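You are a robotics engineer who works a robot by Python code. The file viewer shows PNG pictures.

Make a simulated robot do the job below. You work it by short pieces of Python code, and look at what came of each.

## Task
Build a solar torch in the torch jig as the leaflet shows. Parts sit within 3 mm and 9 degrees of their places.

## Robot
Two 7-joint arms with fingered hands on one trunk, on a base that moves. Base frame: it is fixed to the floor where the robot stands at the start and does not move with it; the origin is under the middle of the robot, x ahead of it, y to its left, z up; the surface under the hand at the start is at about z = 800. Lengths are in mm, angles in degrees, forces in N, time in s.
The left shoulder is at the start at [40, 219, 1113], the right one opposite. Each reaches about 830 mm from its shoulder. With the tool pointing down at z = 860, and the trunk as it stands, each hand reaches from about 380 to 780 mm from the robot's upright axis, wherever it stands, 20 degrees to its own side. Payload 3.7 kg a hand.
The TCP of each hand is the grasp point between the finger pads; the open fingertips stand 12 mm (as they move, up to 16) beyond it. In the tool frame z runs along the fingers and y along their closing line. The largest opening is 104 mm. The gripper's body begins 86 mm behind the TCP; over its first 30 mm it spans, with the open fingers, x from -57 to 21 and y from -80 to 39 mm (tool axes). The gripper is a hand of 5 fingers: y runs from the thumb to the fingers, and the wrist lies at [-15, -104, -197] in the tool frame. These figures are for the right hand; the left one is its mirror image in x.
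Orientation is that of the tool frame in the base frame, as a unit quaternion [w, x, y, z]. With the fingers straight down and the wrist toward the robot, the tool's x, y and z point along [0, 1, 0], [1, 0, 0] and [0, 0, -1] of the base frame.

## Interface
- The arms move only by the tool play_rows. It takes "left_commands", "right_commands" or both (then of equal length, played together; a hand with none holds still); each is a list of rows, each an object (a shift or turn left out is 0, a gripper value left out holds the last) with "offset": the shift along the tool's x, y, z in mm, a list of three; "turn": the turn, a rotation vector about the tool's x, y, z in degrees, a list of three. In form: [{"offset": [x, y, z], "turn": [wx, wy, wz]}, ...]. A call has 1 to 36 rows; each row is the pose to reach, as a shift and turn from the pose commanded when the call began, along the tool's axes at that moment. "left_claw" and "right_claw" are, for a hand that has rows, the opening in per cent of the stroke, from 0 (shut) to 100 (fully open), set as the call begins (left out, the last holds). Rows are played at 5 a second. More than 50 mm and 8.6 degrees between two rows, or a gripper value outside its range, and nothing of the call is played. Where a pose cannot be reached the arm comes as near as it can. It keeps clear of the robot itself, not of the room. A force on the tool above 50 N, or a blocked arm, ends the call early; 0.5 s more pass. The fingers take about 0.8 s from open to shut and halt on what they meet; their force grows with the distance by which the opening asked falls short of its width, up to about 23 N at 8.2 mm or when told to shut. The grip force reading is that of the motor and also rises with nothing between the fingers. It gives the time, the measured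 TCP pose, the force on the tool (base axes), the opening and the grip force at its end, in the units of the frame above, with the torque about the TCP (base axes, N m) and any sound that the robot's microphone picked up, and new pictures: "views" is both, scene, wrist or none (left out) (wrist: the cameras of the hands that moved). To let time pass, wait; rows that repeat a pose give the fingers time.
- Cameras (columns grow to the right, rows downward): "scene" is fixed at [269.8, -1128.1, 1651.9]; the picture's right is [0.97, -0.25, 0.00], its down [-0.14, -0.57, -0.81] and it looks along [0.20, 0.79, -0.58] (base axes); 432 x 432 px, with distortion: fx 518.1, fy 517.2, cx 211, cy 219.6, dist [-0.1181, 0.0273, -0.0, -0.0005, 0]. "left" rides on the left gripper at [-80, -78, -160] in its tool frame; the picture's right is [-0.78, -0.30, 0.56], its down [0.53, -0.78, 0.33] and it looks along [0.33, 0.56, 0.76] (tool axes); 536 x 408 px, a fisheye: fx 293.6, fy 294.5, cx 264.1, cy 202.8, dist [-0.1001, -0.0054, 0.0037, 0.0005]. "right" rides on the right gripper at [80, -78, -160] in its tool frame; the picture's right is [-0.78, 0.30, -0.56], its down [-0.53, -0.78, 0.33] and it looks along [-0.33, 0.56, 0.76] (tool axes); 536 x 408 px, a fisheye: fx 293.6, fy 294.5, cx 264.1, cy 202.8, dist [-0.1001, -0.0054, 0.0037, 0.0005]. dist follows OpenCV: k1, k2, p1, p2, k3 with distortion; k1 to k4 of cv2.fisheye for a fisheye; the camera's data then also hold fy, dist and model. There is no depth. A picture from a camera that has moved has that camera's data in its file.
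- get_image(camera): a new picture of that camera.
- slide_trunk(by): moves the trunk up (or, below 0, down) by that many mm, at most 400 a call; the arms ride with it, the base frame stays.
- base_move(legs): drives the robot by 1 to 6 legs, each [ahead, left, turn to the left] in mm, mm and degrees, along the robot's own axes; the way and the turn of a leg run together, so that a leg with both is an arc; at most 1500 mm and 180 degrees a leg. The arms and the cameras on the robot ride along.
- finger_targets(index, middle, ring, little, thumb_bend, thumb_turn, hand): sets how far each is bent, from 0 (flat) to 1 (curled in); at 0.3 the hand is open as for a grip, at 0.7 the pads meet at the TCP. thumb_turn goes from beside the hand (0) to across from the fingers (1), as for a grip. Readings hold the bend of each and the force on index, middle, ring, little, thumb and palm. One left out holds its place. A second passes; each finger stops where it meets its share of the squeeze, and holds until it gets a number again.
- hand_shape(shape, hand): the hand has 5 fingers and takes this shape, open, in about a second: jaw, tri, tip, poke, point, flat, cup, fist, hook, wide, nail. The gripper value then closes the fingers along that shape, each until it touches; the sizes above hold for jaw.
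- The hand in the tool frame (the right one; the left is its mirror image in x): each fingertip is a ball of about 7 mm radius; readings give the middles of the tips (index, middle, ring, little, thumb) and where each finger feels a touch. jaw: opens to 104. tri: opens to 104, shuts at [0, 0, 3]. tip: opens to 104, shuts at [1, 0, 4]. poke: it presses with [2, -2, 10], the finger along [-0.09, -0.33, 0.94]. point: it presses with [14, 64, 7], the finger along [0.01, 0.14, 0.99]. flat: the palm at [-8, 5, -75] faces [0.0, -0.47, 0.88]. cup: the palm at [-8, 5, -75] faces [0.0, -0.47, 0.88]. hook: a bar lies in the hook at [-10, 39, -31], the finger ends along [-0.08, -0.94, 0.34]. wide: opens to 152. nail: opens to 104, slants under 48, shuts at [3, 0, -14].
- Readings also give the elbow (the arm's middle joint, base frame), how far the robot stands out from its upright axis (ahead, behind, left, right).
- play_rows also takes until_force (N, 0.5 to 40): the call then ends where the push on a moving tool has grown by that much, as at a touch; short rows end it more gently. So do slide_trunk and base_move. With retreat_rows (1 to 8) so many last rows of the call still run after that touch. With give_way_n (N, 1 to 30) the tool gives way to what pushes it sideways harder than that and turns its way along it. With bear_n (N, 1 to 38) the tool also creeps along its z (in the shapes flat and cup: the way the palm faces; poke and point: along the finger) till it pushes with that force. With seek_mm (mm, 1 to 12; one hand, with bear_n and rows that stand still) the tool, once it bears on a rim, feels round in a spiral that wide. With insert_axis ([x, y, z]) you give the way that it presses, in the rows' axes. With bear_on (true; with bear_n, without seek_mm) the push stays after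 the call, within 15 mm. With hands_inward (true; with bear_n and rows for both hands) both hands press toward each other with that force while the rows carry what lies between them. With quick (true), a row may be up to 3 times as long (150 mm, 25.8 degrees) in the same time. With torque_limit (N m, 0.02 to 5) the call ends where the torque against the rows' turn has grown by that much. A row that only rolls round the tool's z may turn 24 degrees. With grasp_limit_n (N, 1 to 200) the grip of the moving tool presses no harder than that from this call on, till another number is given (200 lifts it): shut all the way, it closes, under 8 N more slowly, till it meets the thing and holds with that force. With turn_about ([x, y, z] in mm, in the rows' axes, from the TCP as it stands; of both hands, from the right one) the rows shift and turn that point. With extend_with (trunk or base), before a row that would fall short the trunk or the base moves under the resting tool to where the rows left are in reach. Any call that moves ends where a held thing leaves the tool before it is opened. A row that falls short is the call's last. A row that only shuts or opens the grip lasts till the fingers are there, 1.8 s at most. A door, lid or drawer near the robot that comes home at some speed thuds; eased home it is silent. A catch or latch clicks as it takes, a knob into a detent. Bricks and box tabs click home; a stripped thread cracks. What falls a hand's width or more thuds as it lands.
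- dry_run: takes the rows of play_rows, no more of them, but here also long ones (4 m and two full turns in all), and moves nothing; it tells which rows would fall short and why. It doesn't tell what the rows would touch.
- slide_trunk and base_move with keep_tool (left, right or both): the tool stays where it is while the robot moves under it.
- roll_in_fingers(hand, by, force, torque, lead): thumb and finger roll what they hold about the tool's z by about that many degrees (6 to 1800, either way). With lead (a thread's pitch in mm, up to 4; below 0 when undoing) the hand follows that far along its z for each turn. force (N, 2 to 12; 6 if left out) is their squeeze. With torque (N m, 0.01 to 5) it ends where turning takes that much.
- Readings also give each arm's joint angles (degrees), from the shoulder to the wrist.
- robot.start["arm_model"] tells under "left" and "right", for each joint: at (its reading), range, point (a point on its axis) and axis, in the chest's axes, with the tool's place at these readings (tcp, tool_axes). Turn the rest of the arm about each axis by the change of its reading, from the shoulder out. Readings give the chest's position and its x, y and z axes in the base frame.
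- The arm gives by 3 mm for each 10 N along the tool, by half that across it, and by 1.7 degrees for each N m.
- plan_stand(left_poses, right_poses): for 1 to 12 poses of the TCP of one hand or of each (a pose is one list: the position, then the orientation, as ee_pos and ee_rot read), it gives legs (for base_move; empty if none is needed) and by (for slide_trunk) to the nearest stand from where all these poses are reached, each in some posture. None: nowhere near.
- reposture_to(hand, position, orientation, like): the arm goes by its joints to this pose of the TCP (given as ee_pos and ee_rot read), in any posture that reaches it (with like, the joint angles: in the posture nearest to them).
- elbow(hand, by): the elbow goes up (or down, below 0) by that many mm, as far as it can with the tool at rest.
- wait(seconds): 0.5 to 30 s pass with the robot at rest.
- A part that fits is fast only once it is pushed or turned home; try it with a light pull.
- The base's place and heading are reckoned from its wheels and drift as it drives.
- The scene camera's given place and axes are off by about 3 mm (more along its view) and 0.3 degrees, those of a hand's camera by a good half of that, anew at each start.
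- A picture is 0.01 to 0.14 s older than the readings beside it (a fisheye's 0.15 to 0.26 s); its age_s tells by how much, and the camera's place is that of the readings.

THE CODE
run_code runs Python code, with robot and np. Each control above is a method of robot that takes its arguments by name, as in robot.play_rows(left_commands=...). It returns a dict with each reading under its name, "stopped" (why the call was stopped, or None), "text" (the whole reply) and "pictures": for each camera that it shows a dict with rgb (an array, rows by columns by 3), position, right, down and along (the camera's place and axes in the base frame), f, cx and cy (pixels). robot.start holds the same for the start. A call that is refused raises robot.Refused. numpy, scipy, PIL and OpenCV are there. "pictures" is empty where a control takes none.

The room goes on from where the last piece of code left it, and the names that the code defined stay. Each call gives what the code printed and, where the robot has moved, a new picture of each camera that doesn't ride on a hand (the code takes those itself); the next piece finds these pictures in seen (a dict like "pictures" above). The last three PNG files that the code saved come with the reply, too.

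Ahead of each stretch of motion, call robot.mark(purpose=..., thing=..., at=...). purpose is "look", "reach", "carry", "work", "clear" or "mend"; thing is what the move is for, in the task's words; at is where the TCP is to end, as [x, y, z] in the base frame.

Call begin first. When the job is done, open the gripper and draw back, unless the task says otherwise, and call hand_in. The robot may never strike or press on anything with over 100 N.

Request:
begin()

```text
The code runs in /workdir/runs/start0.
time_s: 0.0
left_ee_pos: [553.0, 24.8, 1085.7]
left_ee_rot: [-0.001, 0.707, 0.707, 0.0]
left_force: [-0.2, 0.5, 0.6]
left_wrist_torque: [0.0, 0.01, -0.01]
left_finger_gap: 103.9
left_grasp_force: 0.1
left_shape: jaw
left_bend: [0.3, 0.3, 0.3, 0.3, 0.3, 0.97]
left_finger forces: [0.0, 0.0, 0.0, 0.1, 0.0, 0.0]
left_fingertips: [[-6.2, 58.0, 2.4], [11.0, 58.7, 3.1], [27.9, 59.6, -0.2], [42.8, 57.0, -19.7], [0.2, -59.2, 2.4]]
left_joint angles: [103.6, 17.7, -76.8, 85.3, -112.7, 93.5, -115.7]
left_elbow: [337.8, 299.2, 1190.7]
right_ee_pos: [468.6, -318.9, 1098.0]
right_ee_rot: [-0.001, 0.707, 0.707, -0.001]
right_force: [0.6, -0.2, 0.0]
right_wrist_torque: [0.03, 0.01, 0.02]
right_finger_gap: 103.4
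right_grasp_force: 0.1
right_shape: jaw
right_bend: [0.3, 0.3, 0.3, 0.3, 0.3, 0.97]
right_finger forces: [0.0, 0.0, 0.0, 0.0, 0.1, 0.0]
right_fingertips: [[5.9, 57.3, 2.8], [-10.8, 59.3, 4.1], [-28.2, 59.7, 0.3], [-43.2, 57.0, -18.9], [-0.1, -58.7, 1.8]]
right_joint angles: [79.5, 59.5, -37.7, 109.2, -108.6, 105.0, -143.4]
right_elbow: [213.1, -483.5, 1097.1]
trunk travel left (down, up): [-350.0, 121.0]
robot x, y, heading: [1.2, -1.1, 0.3]
stands out: [630.0, 373.0, 365.0, 566.0]
chest position: [2.4, -1.5, 1112.4]
chest axes: [[1.0, 0.0, -0.0022], [0.0, 1.0, 0.0014], [0.0022, -0.0014, 1.0]]
at 0 s; pictures: scene
```

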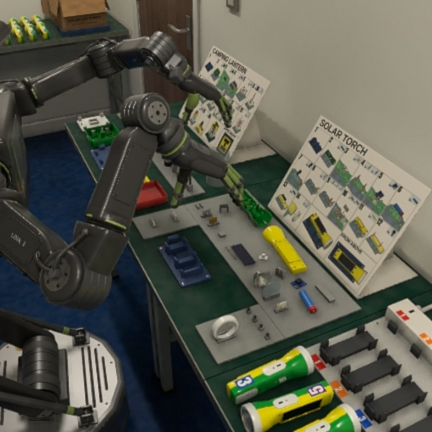

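```python
from PIL import Image
import cv2, json
print(robot.start.keys())
for c in ['scene','left','right']:
    r=robot.get_image(camera=c)
    p=r['pictures'][c]
    print(c,{k:v for k,v in p.items() if k!='rgb'})
    im=Image.fromarray(p['rgb']); im=im.resize((im.width*2,im.height*2),Image.LANCZOS); im.save(f'{c}.png')
print(robot.start['arm_model'])
```

```text
dict_keys(['stopped', 'text', 'time_s', 'left_ee_pos', 'left_ee_rot', 'left_force', 'left_wrist_torque', 'left_finger_gap', 'left_grasp_force', 'left_shape', 'left_bend', 'left_finger forces', 'left_fingertips', 'left_joint angles', 'left_elbow', 'right_ee_pos', 'right_ee_rot', 'right_force', 'right_wrist_torque', 'right_finger_gap', 'right_grasp_force', 'right_shape', 'right_bend', 'right_finger forces', 'right_fingertips', 'right_joint angles', 'right_elbow', 'trunk travel left (down, up)', 'robot x, y, heading', 'stands out', 'chest position', 'chest axes', 'pictures', 'arm_model'])
scene {'position': array([  269.8, -1128.1,  1651.9]), 'right': array([ 0.9689, -0.2473,  0.    ]), 'down': array([-0.1444, -0.5659, -0.8117]), 'along': array([ 0.2007,  0.7865, -0.584 ]), 'f': 518.1, 'cx': 211.0, 'cy': 219.6, 'fy': 517.2, 'dist': array([-0.1181,  0.0273, -0.    , -0.0005,  0.    ]), 'model': 'radial', 'age_s': 0.097}
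left {'position': array([ 476.4,  -55.7, 1246.2]), 'right': array([-0.2951, -0.7761, -0.5572]), 'down': array([-0.7779,  0.5338, -0.3317]), 'along': array([ 0.5549,  0.3355, -0.7612]), 'f': 293.6, 'cx': 264.1, 'cy': 202.8, 'fy': 294.5, 'dist': array([-0.1001, -0.0054,  0.0037,  0.0005]), 'model': 'fisheye', 'age_s': 0.22}
right {'position': array([ 389.3, -238.1, 1258.6]), 'right': array([ 0.2963, -0.7762,  0.5565]), 'down': array([-0.7769, -0.5349, -0.3323]), 'along': array([ 0.5556, -0.3338, -0.7615]), 'f': 293.6, 'cx': 264.1, 'cy': 202.8, 'fy': 294.5, 'dist': array([-0.1001, -0.0054,  0.0037,  0.0005]), 'model': 'fisheye', 'age_s': 0.201}
{'left': {'at': [103.65, 17.73, -76.75, 85.35, -112.67, 93.51, -115.69], 'range': [[-66.0, 170.0], [-23.0, 147.0], [-147.0, 147.0], [2.0, 144.0], [-164.0, 164.0], [-115.0, 115.0], [-172.0, 172.0]], 'point': [[37.6, 152.2, 0.5], [37.6, 220.7, 0.4], [125.6, 249.7, 21.9], [335.7, 298.9, 78.1], [382.6, 222.2, 111.3], [443.8, 43.2, 173.4], [477.1, 43.1, 129.6]], 'axis': [[0.0, -1.0, 0.0014], [-0.2381, 0.0013, 0.9712], [-0.9251, -0.3049, -0.2264], [0.2995, -0.2196, -0.9285], [-0.3076, 0.899, -0.3119], [0.7179, 0.4344, 0.5439], [-0.6044, 0.0014, 0.7966]], 'slides': [False, False, False, False, False, False, False], 'tcp': [548.9, 27.9, -23.5], 'tool_axes': [[0.0, 1.0, -0.0018], [1.0, 0.0, 0.0033], [0.0033, -0.0018, -1.0]]}, 'right': {'at': [79.46, 59.52, -37.71, 109.15, -108.56, 105.03, -143.43], 'range': [[-66.0, 170.0], [-23.0, 147.0], [-147.0, 147.0], [2.0, 144.0], [-164.0, 164.0], [-115.0, 115.0], [-172.0, 172.0]], 'point': [[37.6, -149.1, 0.9], [37.6, -217.6, 1.0], [85.0, -299.6, -7.6], [209.0, -484.8, -14.1], [266.0, -445.0, 51.8], [357.8, -330.2, 186.1], [391.1, -330.3, 142.3]], 'axis': [[0.0, -1.0, 0.0014], [-0.1809, -0.0014, -0.9835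], [0.4988, -0.862, -0.0905], [-0.56, -0.4003, 0.7254], [0.4612, 0.5767, 0.6743], [-0.4743, 0.8025, -0.362], [0.6046, -0.002, -0.7965]], 'slides': [False, False, False, False, False, False, False], 'tcp': [463.0, -315.6, -10.8], 'tool_axes': [[0.0004, 1.0, -0.0022], [1.0, -0.0004, 0.0035], [0.0035, -0.0022, -1.0]]}}
at 0 s; pictures: scene.png, left.png, right.png
```

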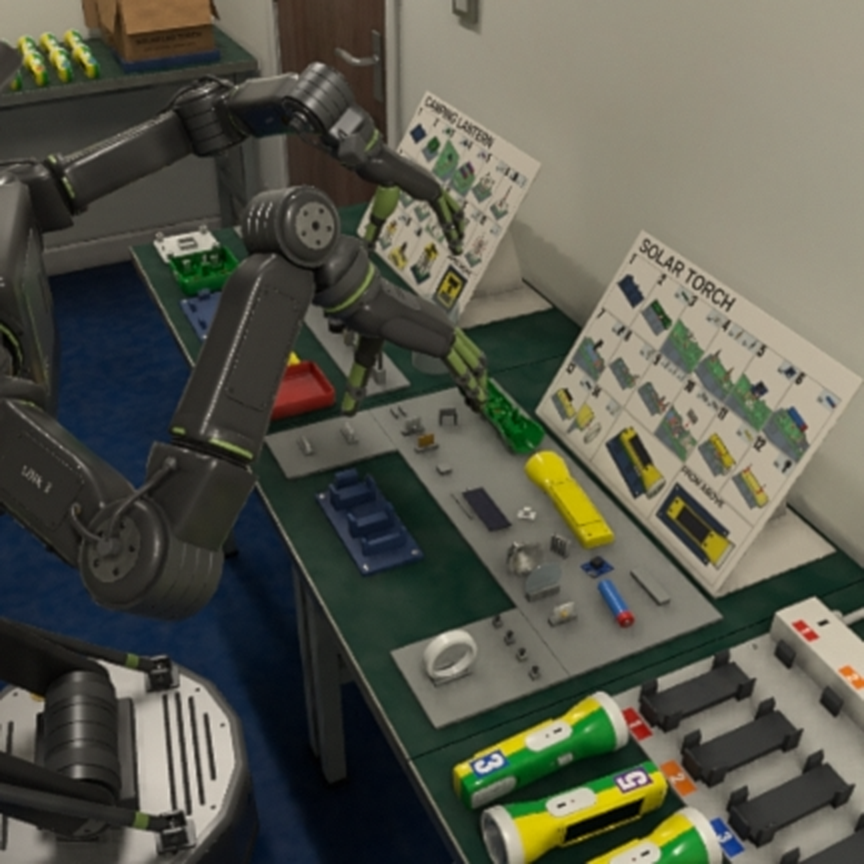

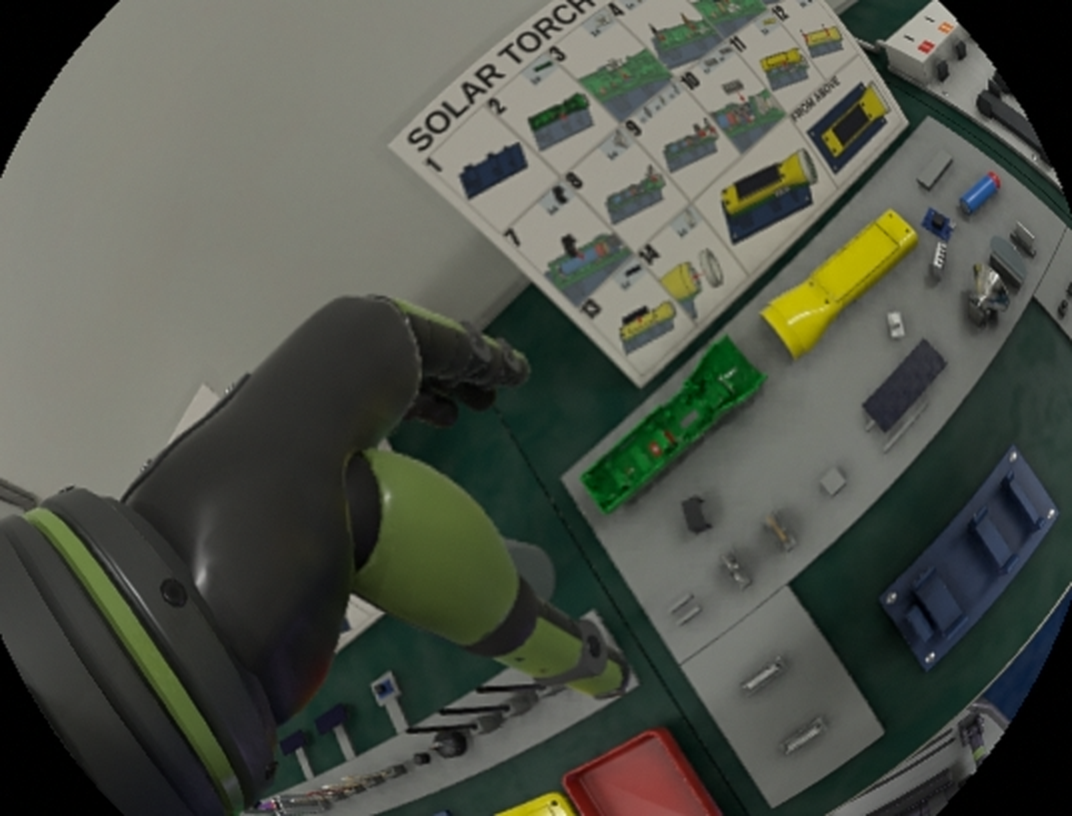

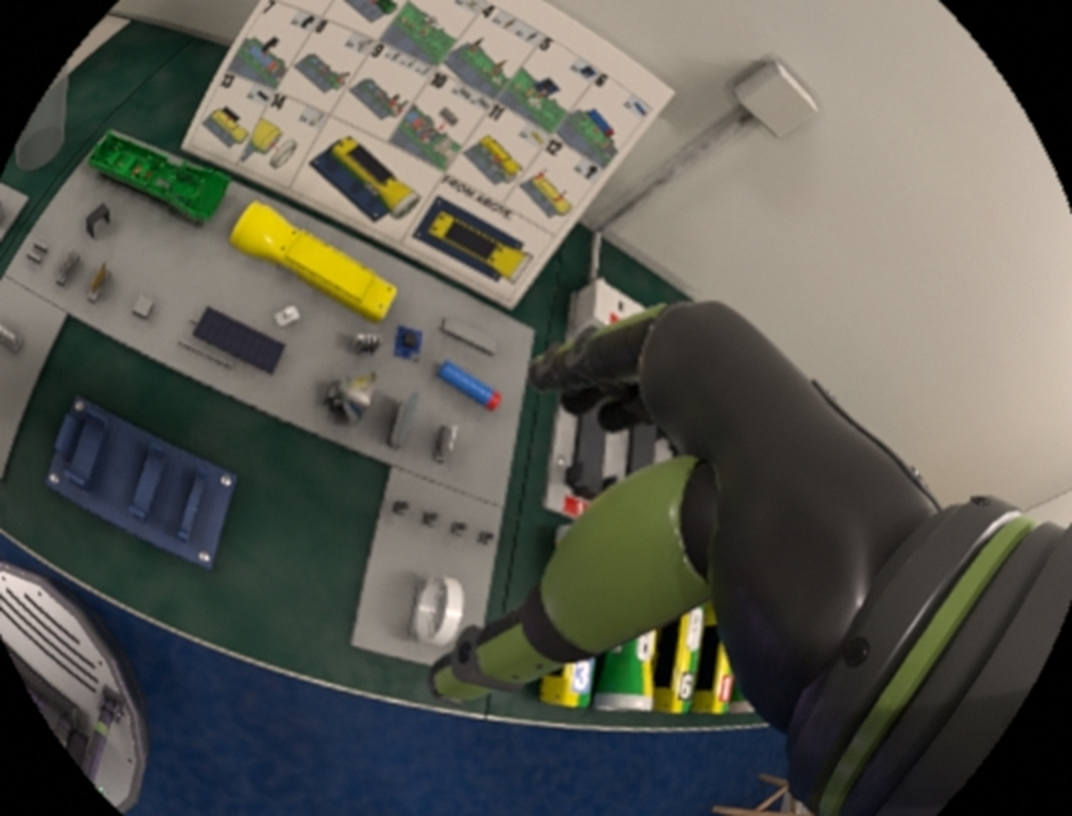

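```python
lib = r'''
import numpy as np, cv2, pickle, time
from PIL import Image, ImageDraw
from scipy.spatial.transform import Rotation as Rot, Slerp
from scipy.optimize import least_squares
np.set_printoptions(precision=2, suppress=True, linewidth=160)
def camR(p):
    return np.stack([p['right'],p['down'],p['along']],0).astype(float)
def proj(p,X):
    X=np.asarray(X,float); sh=X.shape[:-1]
    Y=(X.reshape(-1,3)-p['position'])@camR(p).T
    d=p['dist']
    if p['model']=='fisheye':
        r=np.hypot(Y[:,0],Y[:,1])+1e-12; th=np.arctan2(r,Y[:,2])
        td=th*(1+d[0]*th**2+d[1]*th**4+d[2]*th**6+d[3]*th**8)
        u=p['f']*td*Y[:,0]/r+p['cx']; v=p['fy']*td*Y[:,1]/r+p['cy']
        bad=th>1.5
    else:
        x=Y[:,0]/Y[:,2]; y=Y[:,1]/Y[:,2]; r2=x*x+y*y
        k=1+d[0]*r2+d[1]*r2*r2+d[4]*r2**3
        xd=x*k+2*d[2]*x*y+d[3]*(r2+2*x*x); yd=y*k+d[2]*(r2+2*y*y)+2*d[3]*x*y
        u=p['f']*xd+p['cx']; v=p['fy']*yd+p['cy']; bad=Y[:,2]<=0
    u[bad]=-1e4; v[bad]=-1e4
    return np.stack([u,v],-1).reshape(sh+(2,))
def ray(p,uv):
    uv=np.asarray(uv,float); sh=uv.shape[:-1]; uv=uv.reshape(-1,2)
    x=(uv[:,0]-p['cx'])/p['f']; y=(uv[:,1]-p['cy'])/p['fy']; d=p['dist']
    if p['model']=='fisheye':
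        td=np.hypot(x,y)+1e-12; th=td.copy()
        for _ in range(30):
            f=th*(1+d[0]*th**2+d[1]*th**4+d[2]*th**6+d[3]*th**8)-td
            df=1+3*d[0]*th**2+5*d[1]*th**4+7*d[2]*th**6+9*d[3]*th**8
            th=th-f/df
        Y=np.stack([np.sin(th)*x/td,np.sin(th)*y/td,np.cos(th)],-1)
    else:
        xu,yu=x.copy(),y.copy()
        for _ in range(30):
            r2=xu*xu+yu*yu; k=1+d[0]*r2+d[1]*r2*r2+d[4]*r2**3
            xu=(x-2*d[2]*xu*yu-d[3]*(r2+2*xu*xu))/k; yu=(y-d[2]*(r2+2*yu*yu)-2*d[3]*xu*yu)/k
        Y=np.stack([xu,yu,np.ones_like(xu)],-1); Y/=np.linalg.norm(Y,axis=1,keepdims=True)
    return (Y@camR(p)).reshape(sh+(3,))
def onz(p,uv,z):
    d=ray(p,uv); t=(z-p['position'][2])/d[...,2]
    return p['position']+d*t[...,None]
def onplane(p,uv,P0,n):
    d=ray(p,uv); t=((np.array(P0)-p['position'])@np.array(n))/(d@np.array(n))
    return p['position']+d*t[...,None]
def tri(obs):
    A=np.zeros((3,3)); b=np.zeros(3)
    for p,uv in obs:
        d=ray(p,uv); M=np.eye(3)-np.outer(d,d); A+=M; b+=M@p['position']
    X=np.linalg.solve(A,b)
    return X,[float(np.round(np.linalg.norm(proj(p,X)-uv),2)) for p,uv in obs]
def remap(p,X,interp=cv2.INTER_CUBIC):
    uv=proj(p,X).astype(np.float32)
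    return cv2.remap(p['rgb'],uv[...,0],uv[...,1],interp)
def gam(a,g):
    return (255*(a/255.)**g).astype(np.uint8) if g!=1 else a
def ortho(p,x0,x1,y0,y1,z,s=2,grid=50,g=1,lines=False):
    # up = +x, left = +y
    xs=x1-(np.arange(int((x1-x0)*s))+.5)/s; ys=y1-(np.arange(int((y1-y0)*s))+.5)/s
    X=np.stack(np.broadcast_arrays(xs[:,None],ys[None,:],np.array(float(z))),-1)
    im=Image.fromarray(gam(remap(p,X),g)); dr=ImageDraw.Draw(im)
    if grid:
        for x in np.arange(np.ceil(x0/grid)*grid,x1,grid):
            v=(x1-x)*s; dr.line([0,v,8,v],fill=(255,255,0)); dr.text((10,v-5),f'{x:.0f}',fill=(255,255,0))
            for y in np.arange(np.ceil(y0/grid)*grid,y1,grid):
                u=(y1-y)*s; dr.line([u-2,v,u+2,v],fill=(255,0,255)); dr.line([u,v-2,u,v+2],fill=(255,0,255))
        for y in np.arange(np.ceil(y0/grid)*grid,y1,grid):
            u=(y1-y)*s; dr.line([u,0,u,8],fill=(255,255,0)); dr.text((u-10,10),f'{y:.0f}',fill=(255,255,0))
    return im
def vcam(p,target,w=60,n=800,up=(0,0,1),g=1):
    # virtual pinhole view aimed at target, w mm wide at the target
    t=np.array(target,float); a=t-p['position']; D=np.linalg.norm(a); a/=D
    r=np.cross(a,np.array(up,float)); r/=np.linalg.norm(r); dn=np.cross(a,r)
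    c=(np.arange(n)-(n-1)/2)/n*w
    X=t+c[None,:,None]*r+c[:,None,None]*dn
    q=dict(position=p['position'],right=r,down=dn,along=a,f=D*n/w,fy=D*n/w,cx=(n-1)/2,cy=(n-1)/2,dist=np.zeros(5),model='radial')
    q['rgb']=gam(remap(p,X),g)
    return q
def crop(p,u0,v0,u1,v1,s=6,g=1):
    im=Image.fromarray(gam(p['rgb'],g)).crop((u0,v0,u1,v1)); return im.resize((im.width*s,im.height*s),Image.BICUBIC)
def hcat(ims):
    ims=[Image.fromarray(i['rgb']) if isinstance(i,dict) else i for i in ims]
    W=sum(i.width for i in ims); H=max(i.height for i in ims); o=Image.new('RGB',(W,H)); x=0
    for i in ims: o.paste(i,(x,0)); x+=i.width
    return o
def vcat(ims):
    ims=[Image.fromarray(i['rgb']) if isinstance(i,dict) else i for i in ims]
    W=max(i.width for i in ims); H=sum(i.height for i in ims); o=Image.new('RGB',(W,H)); y=0
    for i in ims: o.paste(i,(0,y)); y+=i.height
    return o
def q2R(q): return Rot.from_quat([q[1],q[2],q[3],q[0]]).as_matrix()
def R2q(R):
    q=Rot.from_matrix(R).as_quat(); return [float(q[3]),float(q[0]),float(q[1]),float(q[2])]
'''
open('lib.py','w').write(lib); exec(lib)
def snap(c,n=6):
    ps=[robot.get_image(camera=c)['pictures'][c] for _ in range(n)]
    p=dict(ps[-1]); p['rgbf']=np.mean([q['rgb'].astype(np.float32) for q in ps],0); p['rgb']=np.clip(p['rgbf']+.5,0,255).astype(np.uint8)
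    p['std']=float(np.std([q['rgb'].astype(float) for q in ps],0).mean())
    return p
import time
t=time.time()
P={}
for c in ['scene','left','right']:
    P[c+'0']=snap(c); print(c,P[c+'0']['std'])
print(time.time()-t)
ortho(P['left0'],280,800,-420,180,800,2).save('a.png')
ortho(P['right0'],280,800,-420,180,800,2).save('b.png')
ortho(P['scene0'],280,800,-420,180,800,2).save('c.png')
```

```text
scene 0.662662828345886
left 2.2982511186236074
right 3.894882505913513
10.456571578979492
at 0 s; pictures: a.png, b.png, c.png
```

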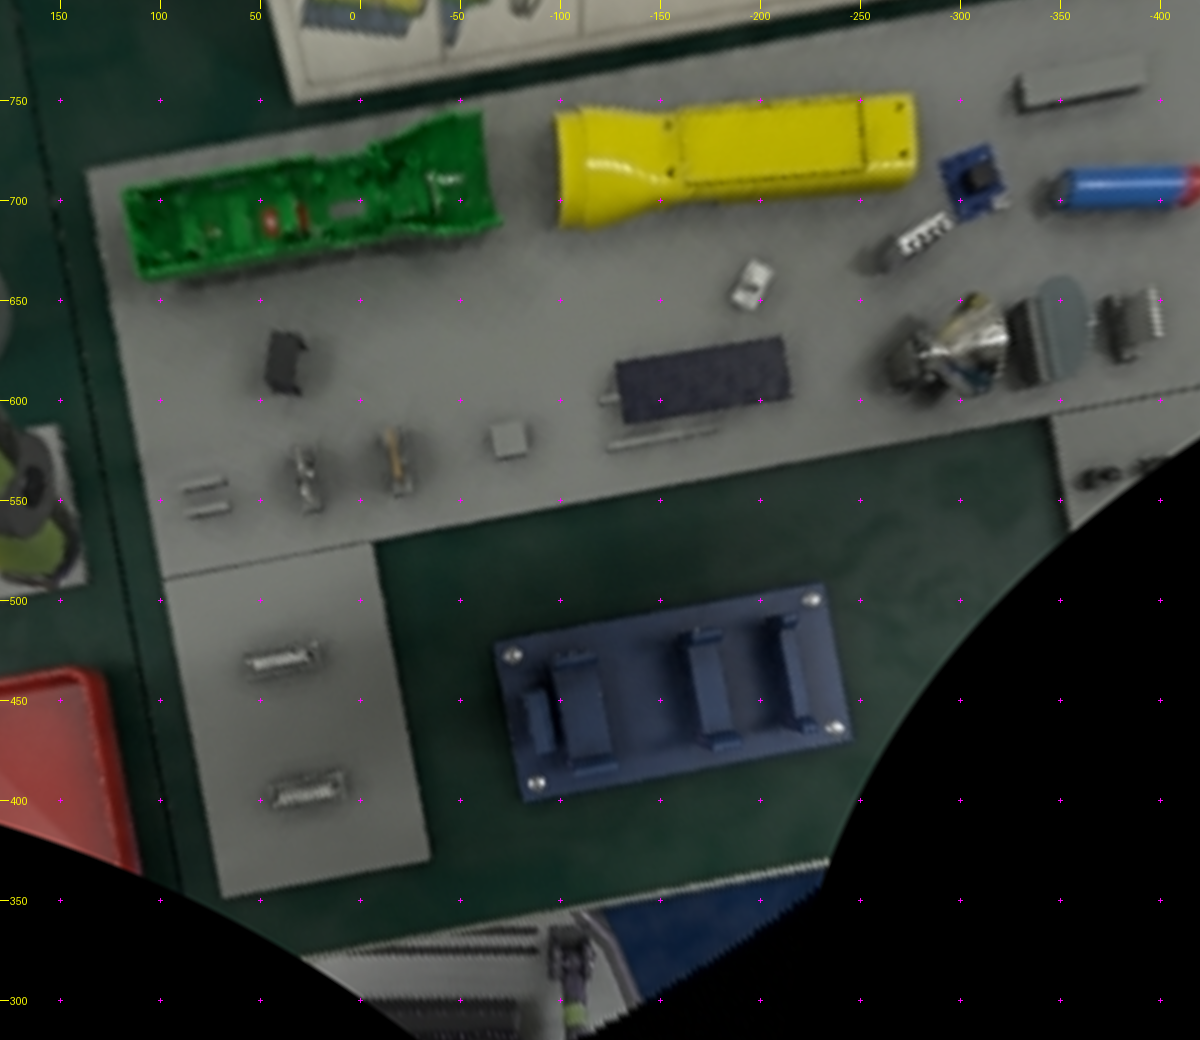

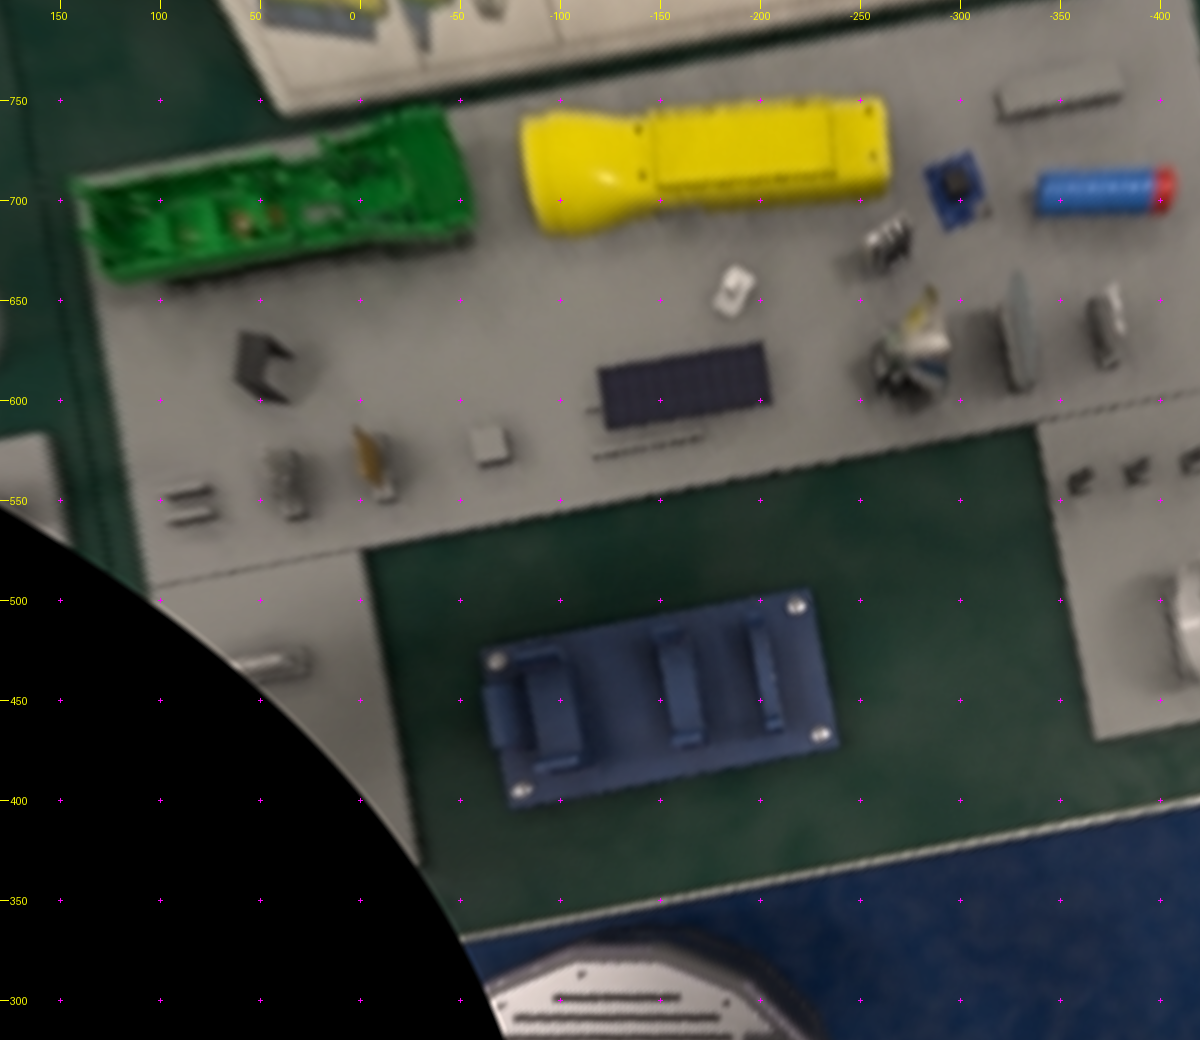

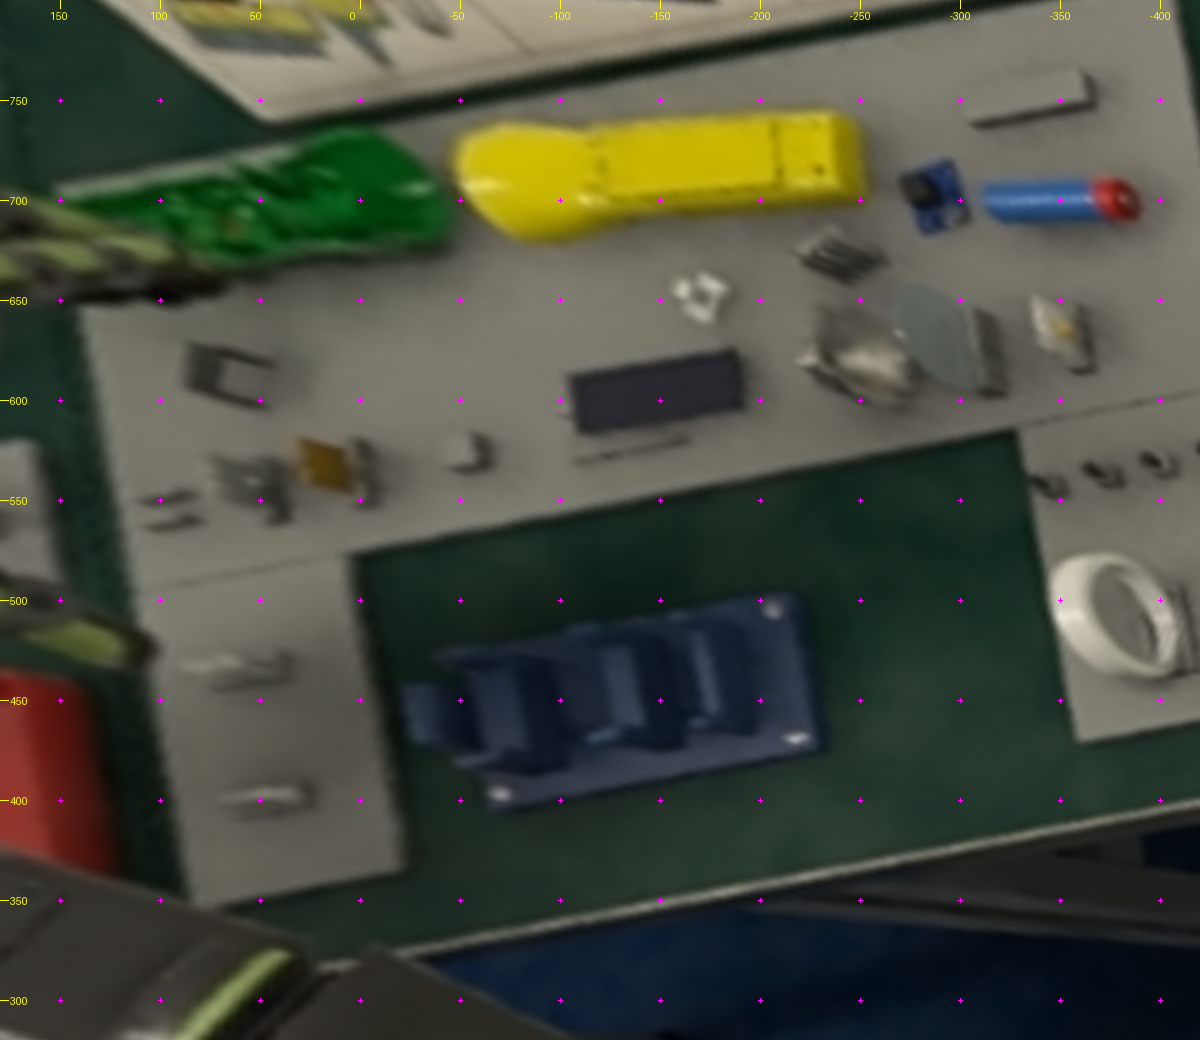

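```python
S,L,Rr=P['scene0'],P['left0'],P['right0']
h=lambda u,v:np.array([u/2-.25,v/2-.25])
BL,e=tri([(S,h(538,413)),(L,h(641,387)),(Rr,h(182,150))]);print(BL,e)
BR,e=tri([(S,h(715,597)),(L,h(908,127)),(Rr,h(513,308))]);print(BR,e)
TL,e=tri([(S,h(641,231)),(L,h(388,146))]);print(TL,e)
TR,e=tri([(S,h(859,379)),(Rr,h(674,93))]);print(TR,e)
ex=(BR-BL+TR-TL)/2; ey=(BL-TL+BR-TR)/2; print(np.linalg.norm(ex),np.linalg.norm(ey))
LW,LH=np.linalg.norm(ex),np.linalg.norm(ey); ex/=LW; ey/=LH
def leaf(p,u0=0,u1=None,v0=0,v1=None,s=3,g=1):
    u1=u1 or LW; v1=v1 or LH
    us=u0+np.arange(int((u1-u0)*s))/s; vs=v0+np.arange(int((v1-v0)*s))/s
    X=TL+us[None,:,None]*ex+vs[:,None,None]*ey
    return Image.fromarray(gam(remap(p,X),g))
leaf(L).save('a.png'); leaf(Rr).save('b.png'); leaf(S).save('c.png')
print(ex,ey,np.cross(ex,ey))
```

```text
[738.13  29.56 809.52] [0.17, 2.14, 1.6]
[ 814.48 -377.54  806.4 ] [0.55, 0.37, 0.25]
[ 877.3    53.34 1070.79] [0.42, 0.69]
[ 953.35 -349.24 1066.95] [0.42, 0.39]
411.95964432057104 296.77626286800387
[ 0.18 -0.98 -0.01] [-0.47 -0.09 -0.88] [ 0.86  0.17 -0.48]
at 0 s; pictures: a.png, b.png, c.png
```

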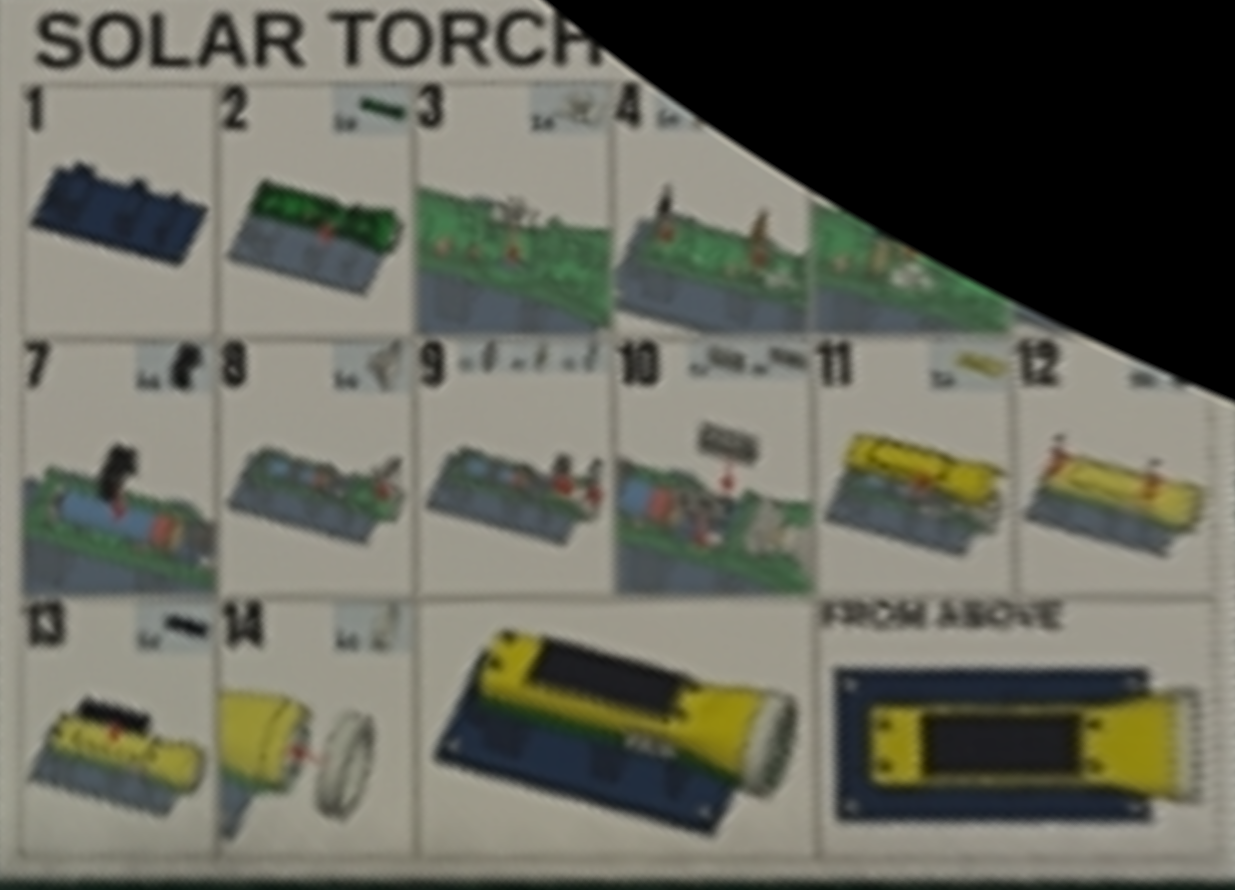

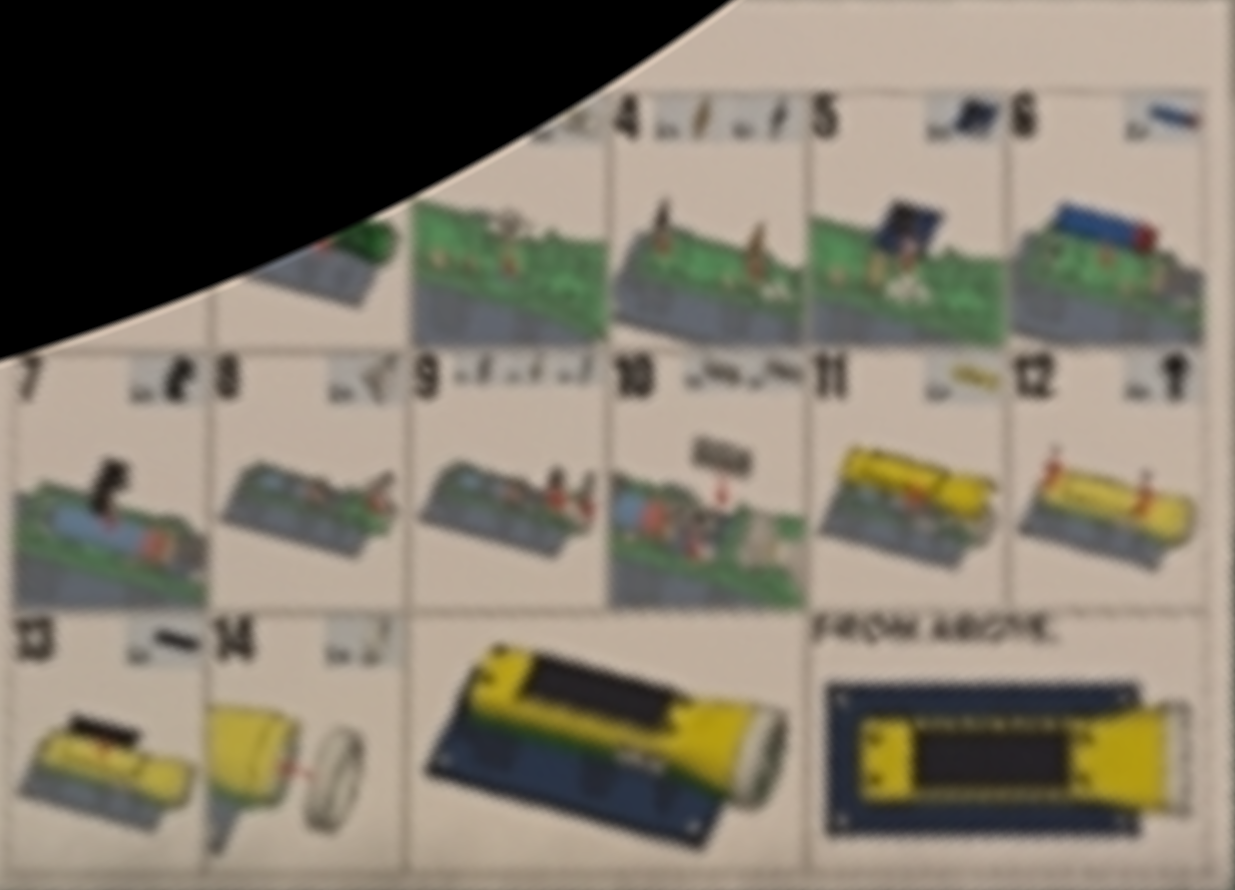

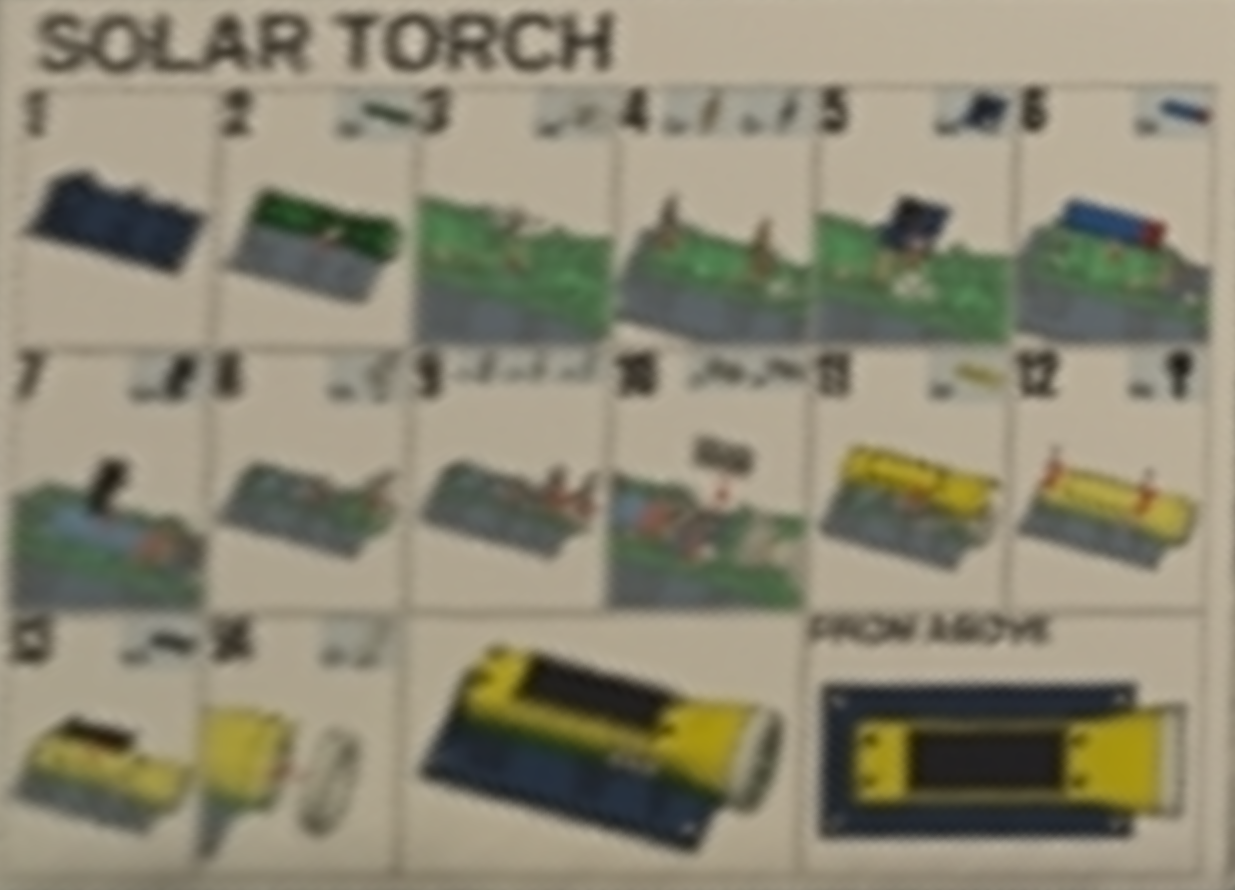

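```python
lib2 = r'''
AM=robot.start['arm_model']
ST={}
LOG=[]
def upd(r):
    for k,v in r.items():
        if k not in('pictures','arm_model'): ST[k]=v
    return r
def pose(h): return np.array(ST[h+'_ee_pos'],float), q2R(ST[h+'_ee_rot'])
def fk(h,q,chest=None,full=False):
    m=AM[h]; R=np.eye(3); t=np.zeros(3); pts=[];axs=[]
    for i in range(7):
        a=np.array(m['axis'][i]); a=a/np.linalg.norm(a); p=np.array(m['point'][i])
        pts.append(R@p+t); axs.append(R@a)
        Ri=Rot.from_rotvec(a*np.radians(q[i]-m['at'][i])).as_matrix()
        t=R@(p-Ri@p)+t; R=R@Ri
    c=np.array(ST['chest position'] if chest is None else chest,float); C=np.array(ST['chest axes']).T
    pos=C@(R@np.array(m['tcp'])+t)+c; Rt=C@R@np.array(m['tool_axes']).T
    if full: return pos,Rt,np.array(pts)@C.T+c,np.array(axs)@C.T
    return pos,Rt
def ik(h,pos,R,q0=None,chest=None,marg=4,it=80):
    q=np.array(ST[h+'_joint angles'] if q0 is None else q0,float); rg=np.array(AM[h]['range'])
    lo,hi=rg[:,0]+marg,rg[:,1]-marg; q=np.clip(q,lo,hi)
    for k in range(it):
        p,Rt,pts,axs=fk(h,q,chest,True)
        e=np.r_[pos-p,200*Rot.from_matrix(R@Rt.T).as_rotvec()]
        if np.linalg.norm(e)<0.3: break
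        J=np.r_[np.cross(axs,p-pts).T,200*axs.T]
        ee=e*min(1,60/np.linalg.norm(e)); w=np.ones(7)
        for _ in range(3):
            Jw=J*w; dq=w*(Jw.T@np.linalg.solve(Jw@Jw.T+100*np.eye(6),ee)); qn=q+np.degrees(dq)
            bad=((qn<lo)|(qn>hi))&(w>0)&((q<=lo+1e-6)|(q>=hi-1e-6))
            if not bad.any(): break
            w[bad]=0
        q=np.clip(qn,lo,hi)
    return q,float(np.linalg.norm(e))
def Rz(a): return Rot.from_euler('z',a,degrees=True).as_matrix()
def Rax(ax,a):
    ax=np.array(ax,float); return Rot.from_rotvec(ax/np.linalg.norm(ax)*np.radians(a)).as_matrix()
RD=np.array([[0,1,0],[1,0,0],[0,0,-1.]])
def Rdown(yaw): return Rz(yaw)@RD
CAM={}
for h_ in('left','right'):
    p_=P[h_+'0']; t_,R_=np.array(robot.start[h_+'_ee_pos']),q2R(robot.start[h_+'_ee_rot'])
    CAM[h_]=(R_.T@(p_['position']-t_),camR(p_)@R_)
def camat(h,pos,R):
    p={k:v for k,v in P[h+'0'].items() if k not in('rgb','rgbf')}; c,M=CAM[h]; A=M@R.T
    p.update(position=pos+R@c,right=A[0],down=A[1],along=A[2]); return p
def mkrows(h,wps,step=40,rstep=7.5,start=None,smooth=True):
    p0,R0=pose(h) if start is None else start
    ps=[p0]+[np.array(w[0],float) for w in wps]; Rs=[R0]+[w[1] for w in wps]
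    seg=[max(np.linalg.norm(ps[i+1]-ps[i])/step,np.degrees(Rot.from_matrix(Rs[i].T@Rs[i+1]).magnitude())/rstep,1e-3) for i in range(len(wps))]
    rows=[]
    for i,s in enumerate(seg):
        n=int(np.ceil(s-1e-6)); n=max(n,1); sl=Slerp([0,1],Rot.from_matrix([Rs[i],Rs[i+1]]))
        for k in range(1,n+1):
            f=k/n; p=ps[i]+(ps[i+1]-ps[i])*f; R=sl(f).as_matrix()
            rows.append({'offset':[float(x) for x in R0.T@(p-p0)],'turn':[float(x) for x in Rot.from_matrix(R0.T@R).as_rotvec(degrees=True)]})
    return rows
def brief(r,h):
    print(f"[{r.get('time_s')}] stop={r['stopped']} pos={r[h+'_ee_pos']} F={r[h+'_force']} T={r[h+'_wrist_torque']} gap={r[h+'_finger_gap']} gf={r[h+'_grasp_force']} ff={r[h+'_finger forces']}")
    known=('time_s','left_','right_','trunk travel','robot x','stands out','chest ')
    ex_=[l for l in r['text'].split('\n') if l.strip() and not l.startswith(known)]
    if ex_: print('   ',' | '.join(ex_))
def go(h,wps,claw=None,step=40,rstep=7.5,hold=0,**kw):
    rows=mkrows(h,wps,step,rstep); rows+= [rows[-1]]*hold
    a={h+'_commands':rows}
    if claw is not None: a[h+'_claw']=claw
    r=upd(robot.play_rows(**a,**kw)); brief(r,h); LOG.append((h,wps,r['text'])); return r
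def dry(h,wps,step=40,rstep=7.5,start=None):
    rows=mkrows(h,wps,step,rstep)
    r=robot.dry_run(**{h+'_commands':rows}); print(len(rows),'rows:',r['text']); return r
def shot(name,c,n=6):
    p=snap(c,n); p['st']=dict(ST); p['cam']=c; P[name]=p
    pickle.dump(p,open('P_'+name+'.pkl','wb')); return p
'''
open('lib2.py','w').write(lib2); exec(lib2); upd(robot.start)
for k in ['scene0','left0','right0']:
    P[k]['st']=dict(ST); P[k]['cam']=k[:-1]
print(CAM)
print(fk('left',ST['left_joint angles']),pose('left'))
print(robot.get_image(camera='left')['text'])
print([m for m in dir(robot) if not m.startswith('_')])
poly=np.array([(0,520),(70,490),(125,495),(250,372),(320,305),(380,293),(470,325),(528,362),(520,385),(450,425),(400,440),(470,500),(520,580),(600,635),(628,680),(615,698),(520,665),(380,610),(350,600),(330,690),(280,730),(250,816),(0,816)])/2
from scipy.ndimage import distance_transform_edt as edt, map_coordinates
m=np.ones((408,536),np.uint8); cv2.fillPoly(m,[poly.astype(np.int32)],0)
yy,xx=np.mgrid[:408,:536]; m[np.hypot(xx-264,yy-203)>283]=0; m[0]=m[-1]=0; m[:,0]=m[:,-1]=0
SD={'left':edt(m)-edt(1-m)}; SD['right']=SD['left'][:,::-1]
HP={'right':np.array([[6,66,10],[-11,66,11],[-28,67,7],[-50,64,-12],[0,-67,9],[-58,74,-30],[24,74,-20],[-58,40,-86],[21,-80,-86],[-57,-80,-86],[80,-78,-160],[-15,-104,-197],[-60,-104,-197]],float)}
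HP['left']=HP['right']*[-1,1,1]
nL=np.cross(ex,ey); nL/=np.linalg.norm(nL)
def vis(h,cam,X):
    uv=proj(cam,X); uc=np.clip(uv,[0,0],[535,407])
    return map_coordinates(SD[h],[uc[:,1],uc[:,0]],order=1)-np.linalg.norm(uv-uc,axis=1)
def res(cam,X,a,b):
    u=proj(cam,X); J=np.stack([proj(cam,X+a)-u,proj(cam,X+b)-u],-1)
    return np.linalg.svd(J,compute_uv=False)
from scipy.optimize import minimize
def planleaf(h,u0,u1,v0,v1,q0,chest=None,wq=2e-5):
    X=np.array([TL+u*ex+v*ey for u in np.linspace(u0,u1,3) for v in np.linspace(v0,v1,3)])
    rg=np.array(AM[h]['range']); q0=np.array(q0,float)
    def cost(q,pr=False):
        p,R=fk(h,q,chest); cam=camat(h,p,R); H=p+HP[h]@R.T
        cl=-(H-TL)@nL; sv=res(cam,X,ex,ey); v=vis(h,cam,X)
        c=-np.log(sv+1e-3).mean()-0.5*np.log(sv[:,1]+1e-3).mean()+(np.maximum(0,28-cl)**2).sum()*.01+(np.maximum(0,6-v)**2).sum()*.001+(np.maximum(0,880-H[:,2])**2).sum()*.01+wq*((q-q0)**2).sum()
        if pr: print('q',q,'\n p',p,'z',R[:,2],'y',R[:,1],'clear',cl.min(),'minz',H[:,2].min(),'vis',v.min(),'res',sv.mean(0),sv.min())
        return c
    b=[(a+10,c-10) for a,c in rg]; b[3]=(25,134)
    o=minimize(cost,q0,method='L-BFGS-B',bounds=b,options=dict(eps=1e-3,maxiter=200)); cost(o.x,True); return o.x
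qa=planleaf('left',70,205,30,200,ST['left_joint angles'])
qb=planleaf('left',205,340,30,200,qa)
qc=planleaf('left',10,270,200,285,qa)
qd=planleaf('right',205,405,30,200,ST['right_joint angles'])
```

```text
{'left': (array([ -80.27,  -76.83, -160.51]), array([[-0.78, -0.29,  0.56],
       [ 0.53, -0.78,  0.33],
       [ 0.33,  0.56,  0.76]])), 'right': (array([  80.8 ,  -79.75, -160.38]), array([[-0.78,  0.29, -0.56],
       [-0.53, -0.78,  0.33],
       [-0.33,  0.56,  0.76]]))}
(array([ 551.47,   26.46, 1087.05]), array([[-0.,  1.,  0.],
       [ 1.,  0.,  0.],
       [ 0.,  0., -1.]])) (array([ 553. ,   24.8, 1085.7]), array([[ 0.,  1., -0.],
       [ 1.,  0.,  0.],
       [ 0., -0., -1.]]))
taken
['Refused', 'start']
q [  88.59  -13.    -91.87   29.88 -140.34   71.54  -84.59] 
 p [725.42 -11.61 937.88] z [ 0.34 -0.04 -0.94] y [0.75 0.62 0.24] clear 27.8647289916454 minz 913.3658016822811 vis 5.821929055237433 res [1.22 0.99] 0.7318393092685391
q [  84.16  -13.    -90.99   33.05 -144.04   43.79  -85.12] 
 p [ 733.54 -125.57  928.91] z [ 0.39 -0.38 -0.84] y [0.91 0.3  0.29] clear 27.979819932226047 minz 902.0670152921699 vis 30.778764762293605 res [0.99 0.79] 0.5507087066050484
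q [  88.65  -11.11 -113.68   42.85 -154.     62.91 -102.72] 
 p [732.97 -20.01 922.92] z [ 0.54  0.39 -0.74] y [ 0.83 -0.12  0.54] clear 27.738118398104724 minz 879.8802169363343 vis 15.587799896036994 res [1.16 0.93] 0.6570473474021643
q [  74.98   23.2   -50.61   38.77 -145.19   49.73 -126.07] 
 p [ 783.87 -308.22  926.5 ] z [ 0.36  0.22 -0.91] y [ 0.81 -0.55  0.19] clear 27.9172022511078 minz 905.6990208424965 vis 5.512242800140896 res [1.21 0.98] 0.7688576152927997
at 0 s; pictures: none, as the robot has not moved
```

```python
def deconv(img,sig,lam):
    pad=16; a=np.pad(img.astype(float),((pad,pad),(pad,pad),(0,0)),mode='reflect')
    fy=np.fft.fftfreq(a.shape[0])[:,None]; fx=np.fft.fftfreq(a.shape[1])[None,:]
    k=np.arange(-6,7); g=np.exp(-k**2/2/sig**2); g/=g.sum()
    Hf=lambda f:sum(gi*np.cos(2*np.pi*f*ki) for gi,ki in zip(g,k))
    H=Hf(fx)*Hf(fy); W=H/(H*H+lam*(fx*fx+fy*fy)/0.0625)
    o=np.real(np.fft.ifft2(np.fft.fft2(a,axes=(0,1))*W[...,None],axes=(0,1)))[pad:-pad,pad:-pad]
    return np.clip(o+.5,0,255).astype(np.uint8)
t=time.time()
shot('left0',"left",30); shot('right0','right',30); print(time.time()-t)
def sharp(p,sig,lam):
    q=dict(p); q['rgb']=deconv(p['rgbf'],sig,lam); return q
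vcat([hcat([crop(sharp(P['left0'],s,.004),280,90,480,240,3) for s in ss]) for ss in[(0.3,0.6),(0.8,1.0)]]).save('a.png')
vcat([hcat([crop(sharp(P['right0'],s,.003),60,60,260,230,3) for s in ss]) for ss in[(0.3,0.8),(1.0,1.25)]]).save('b.png')
```

```text
25.396923780441284
at 0 s; pictures: a.png, b.png
```

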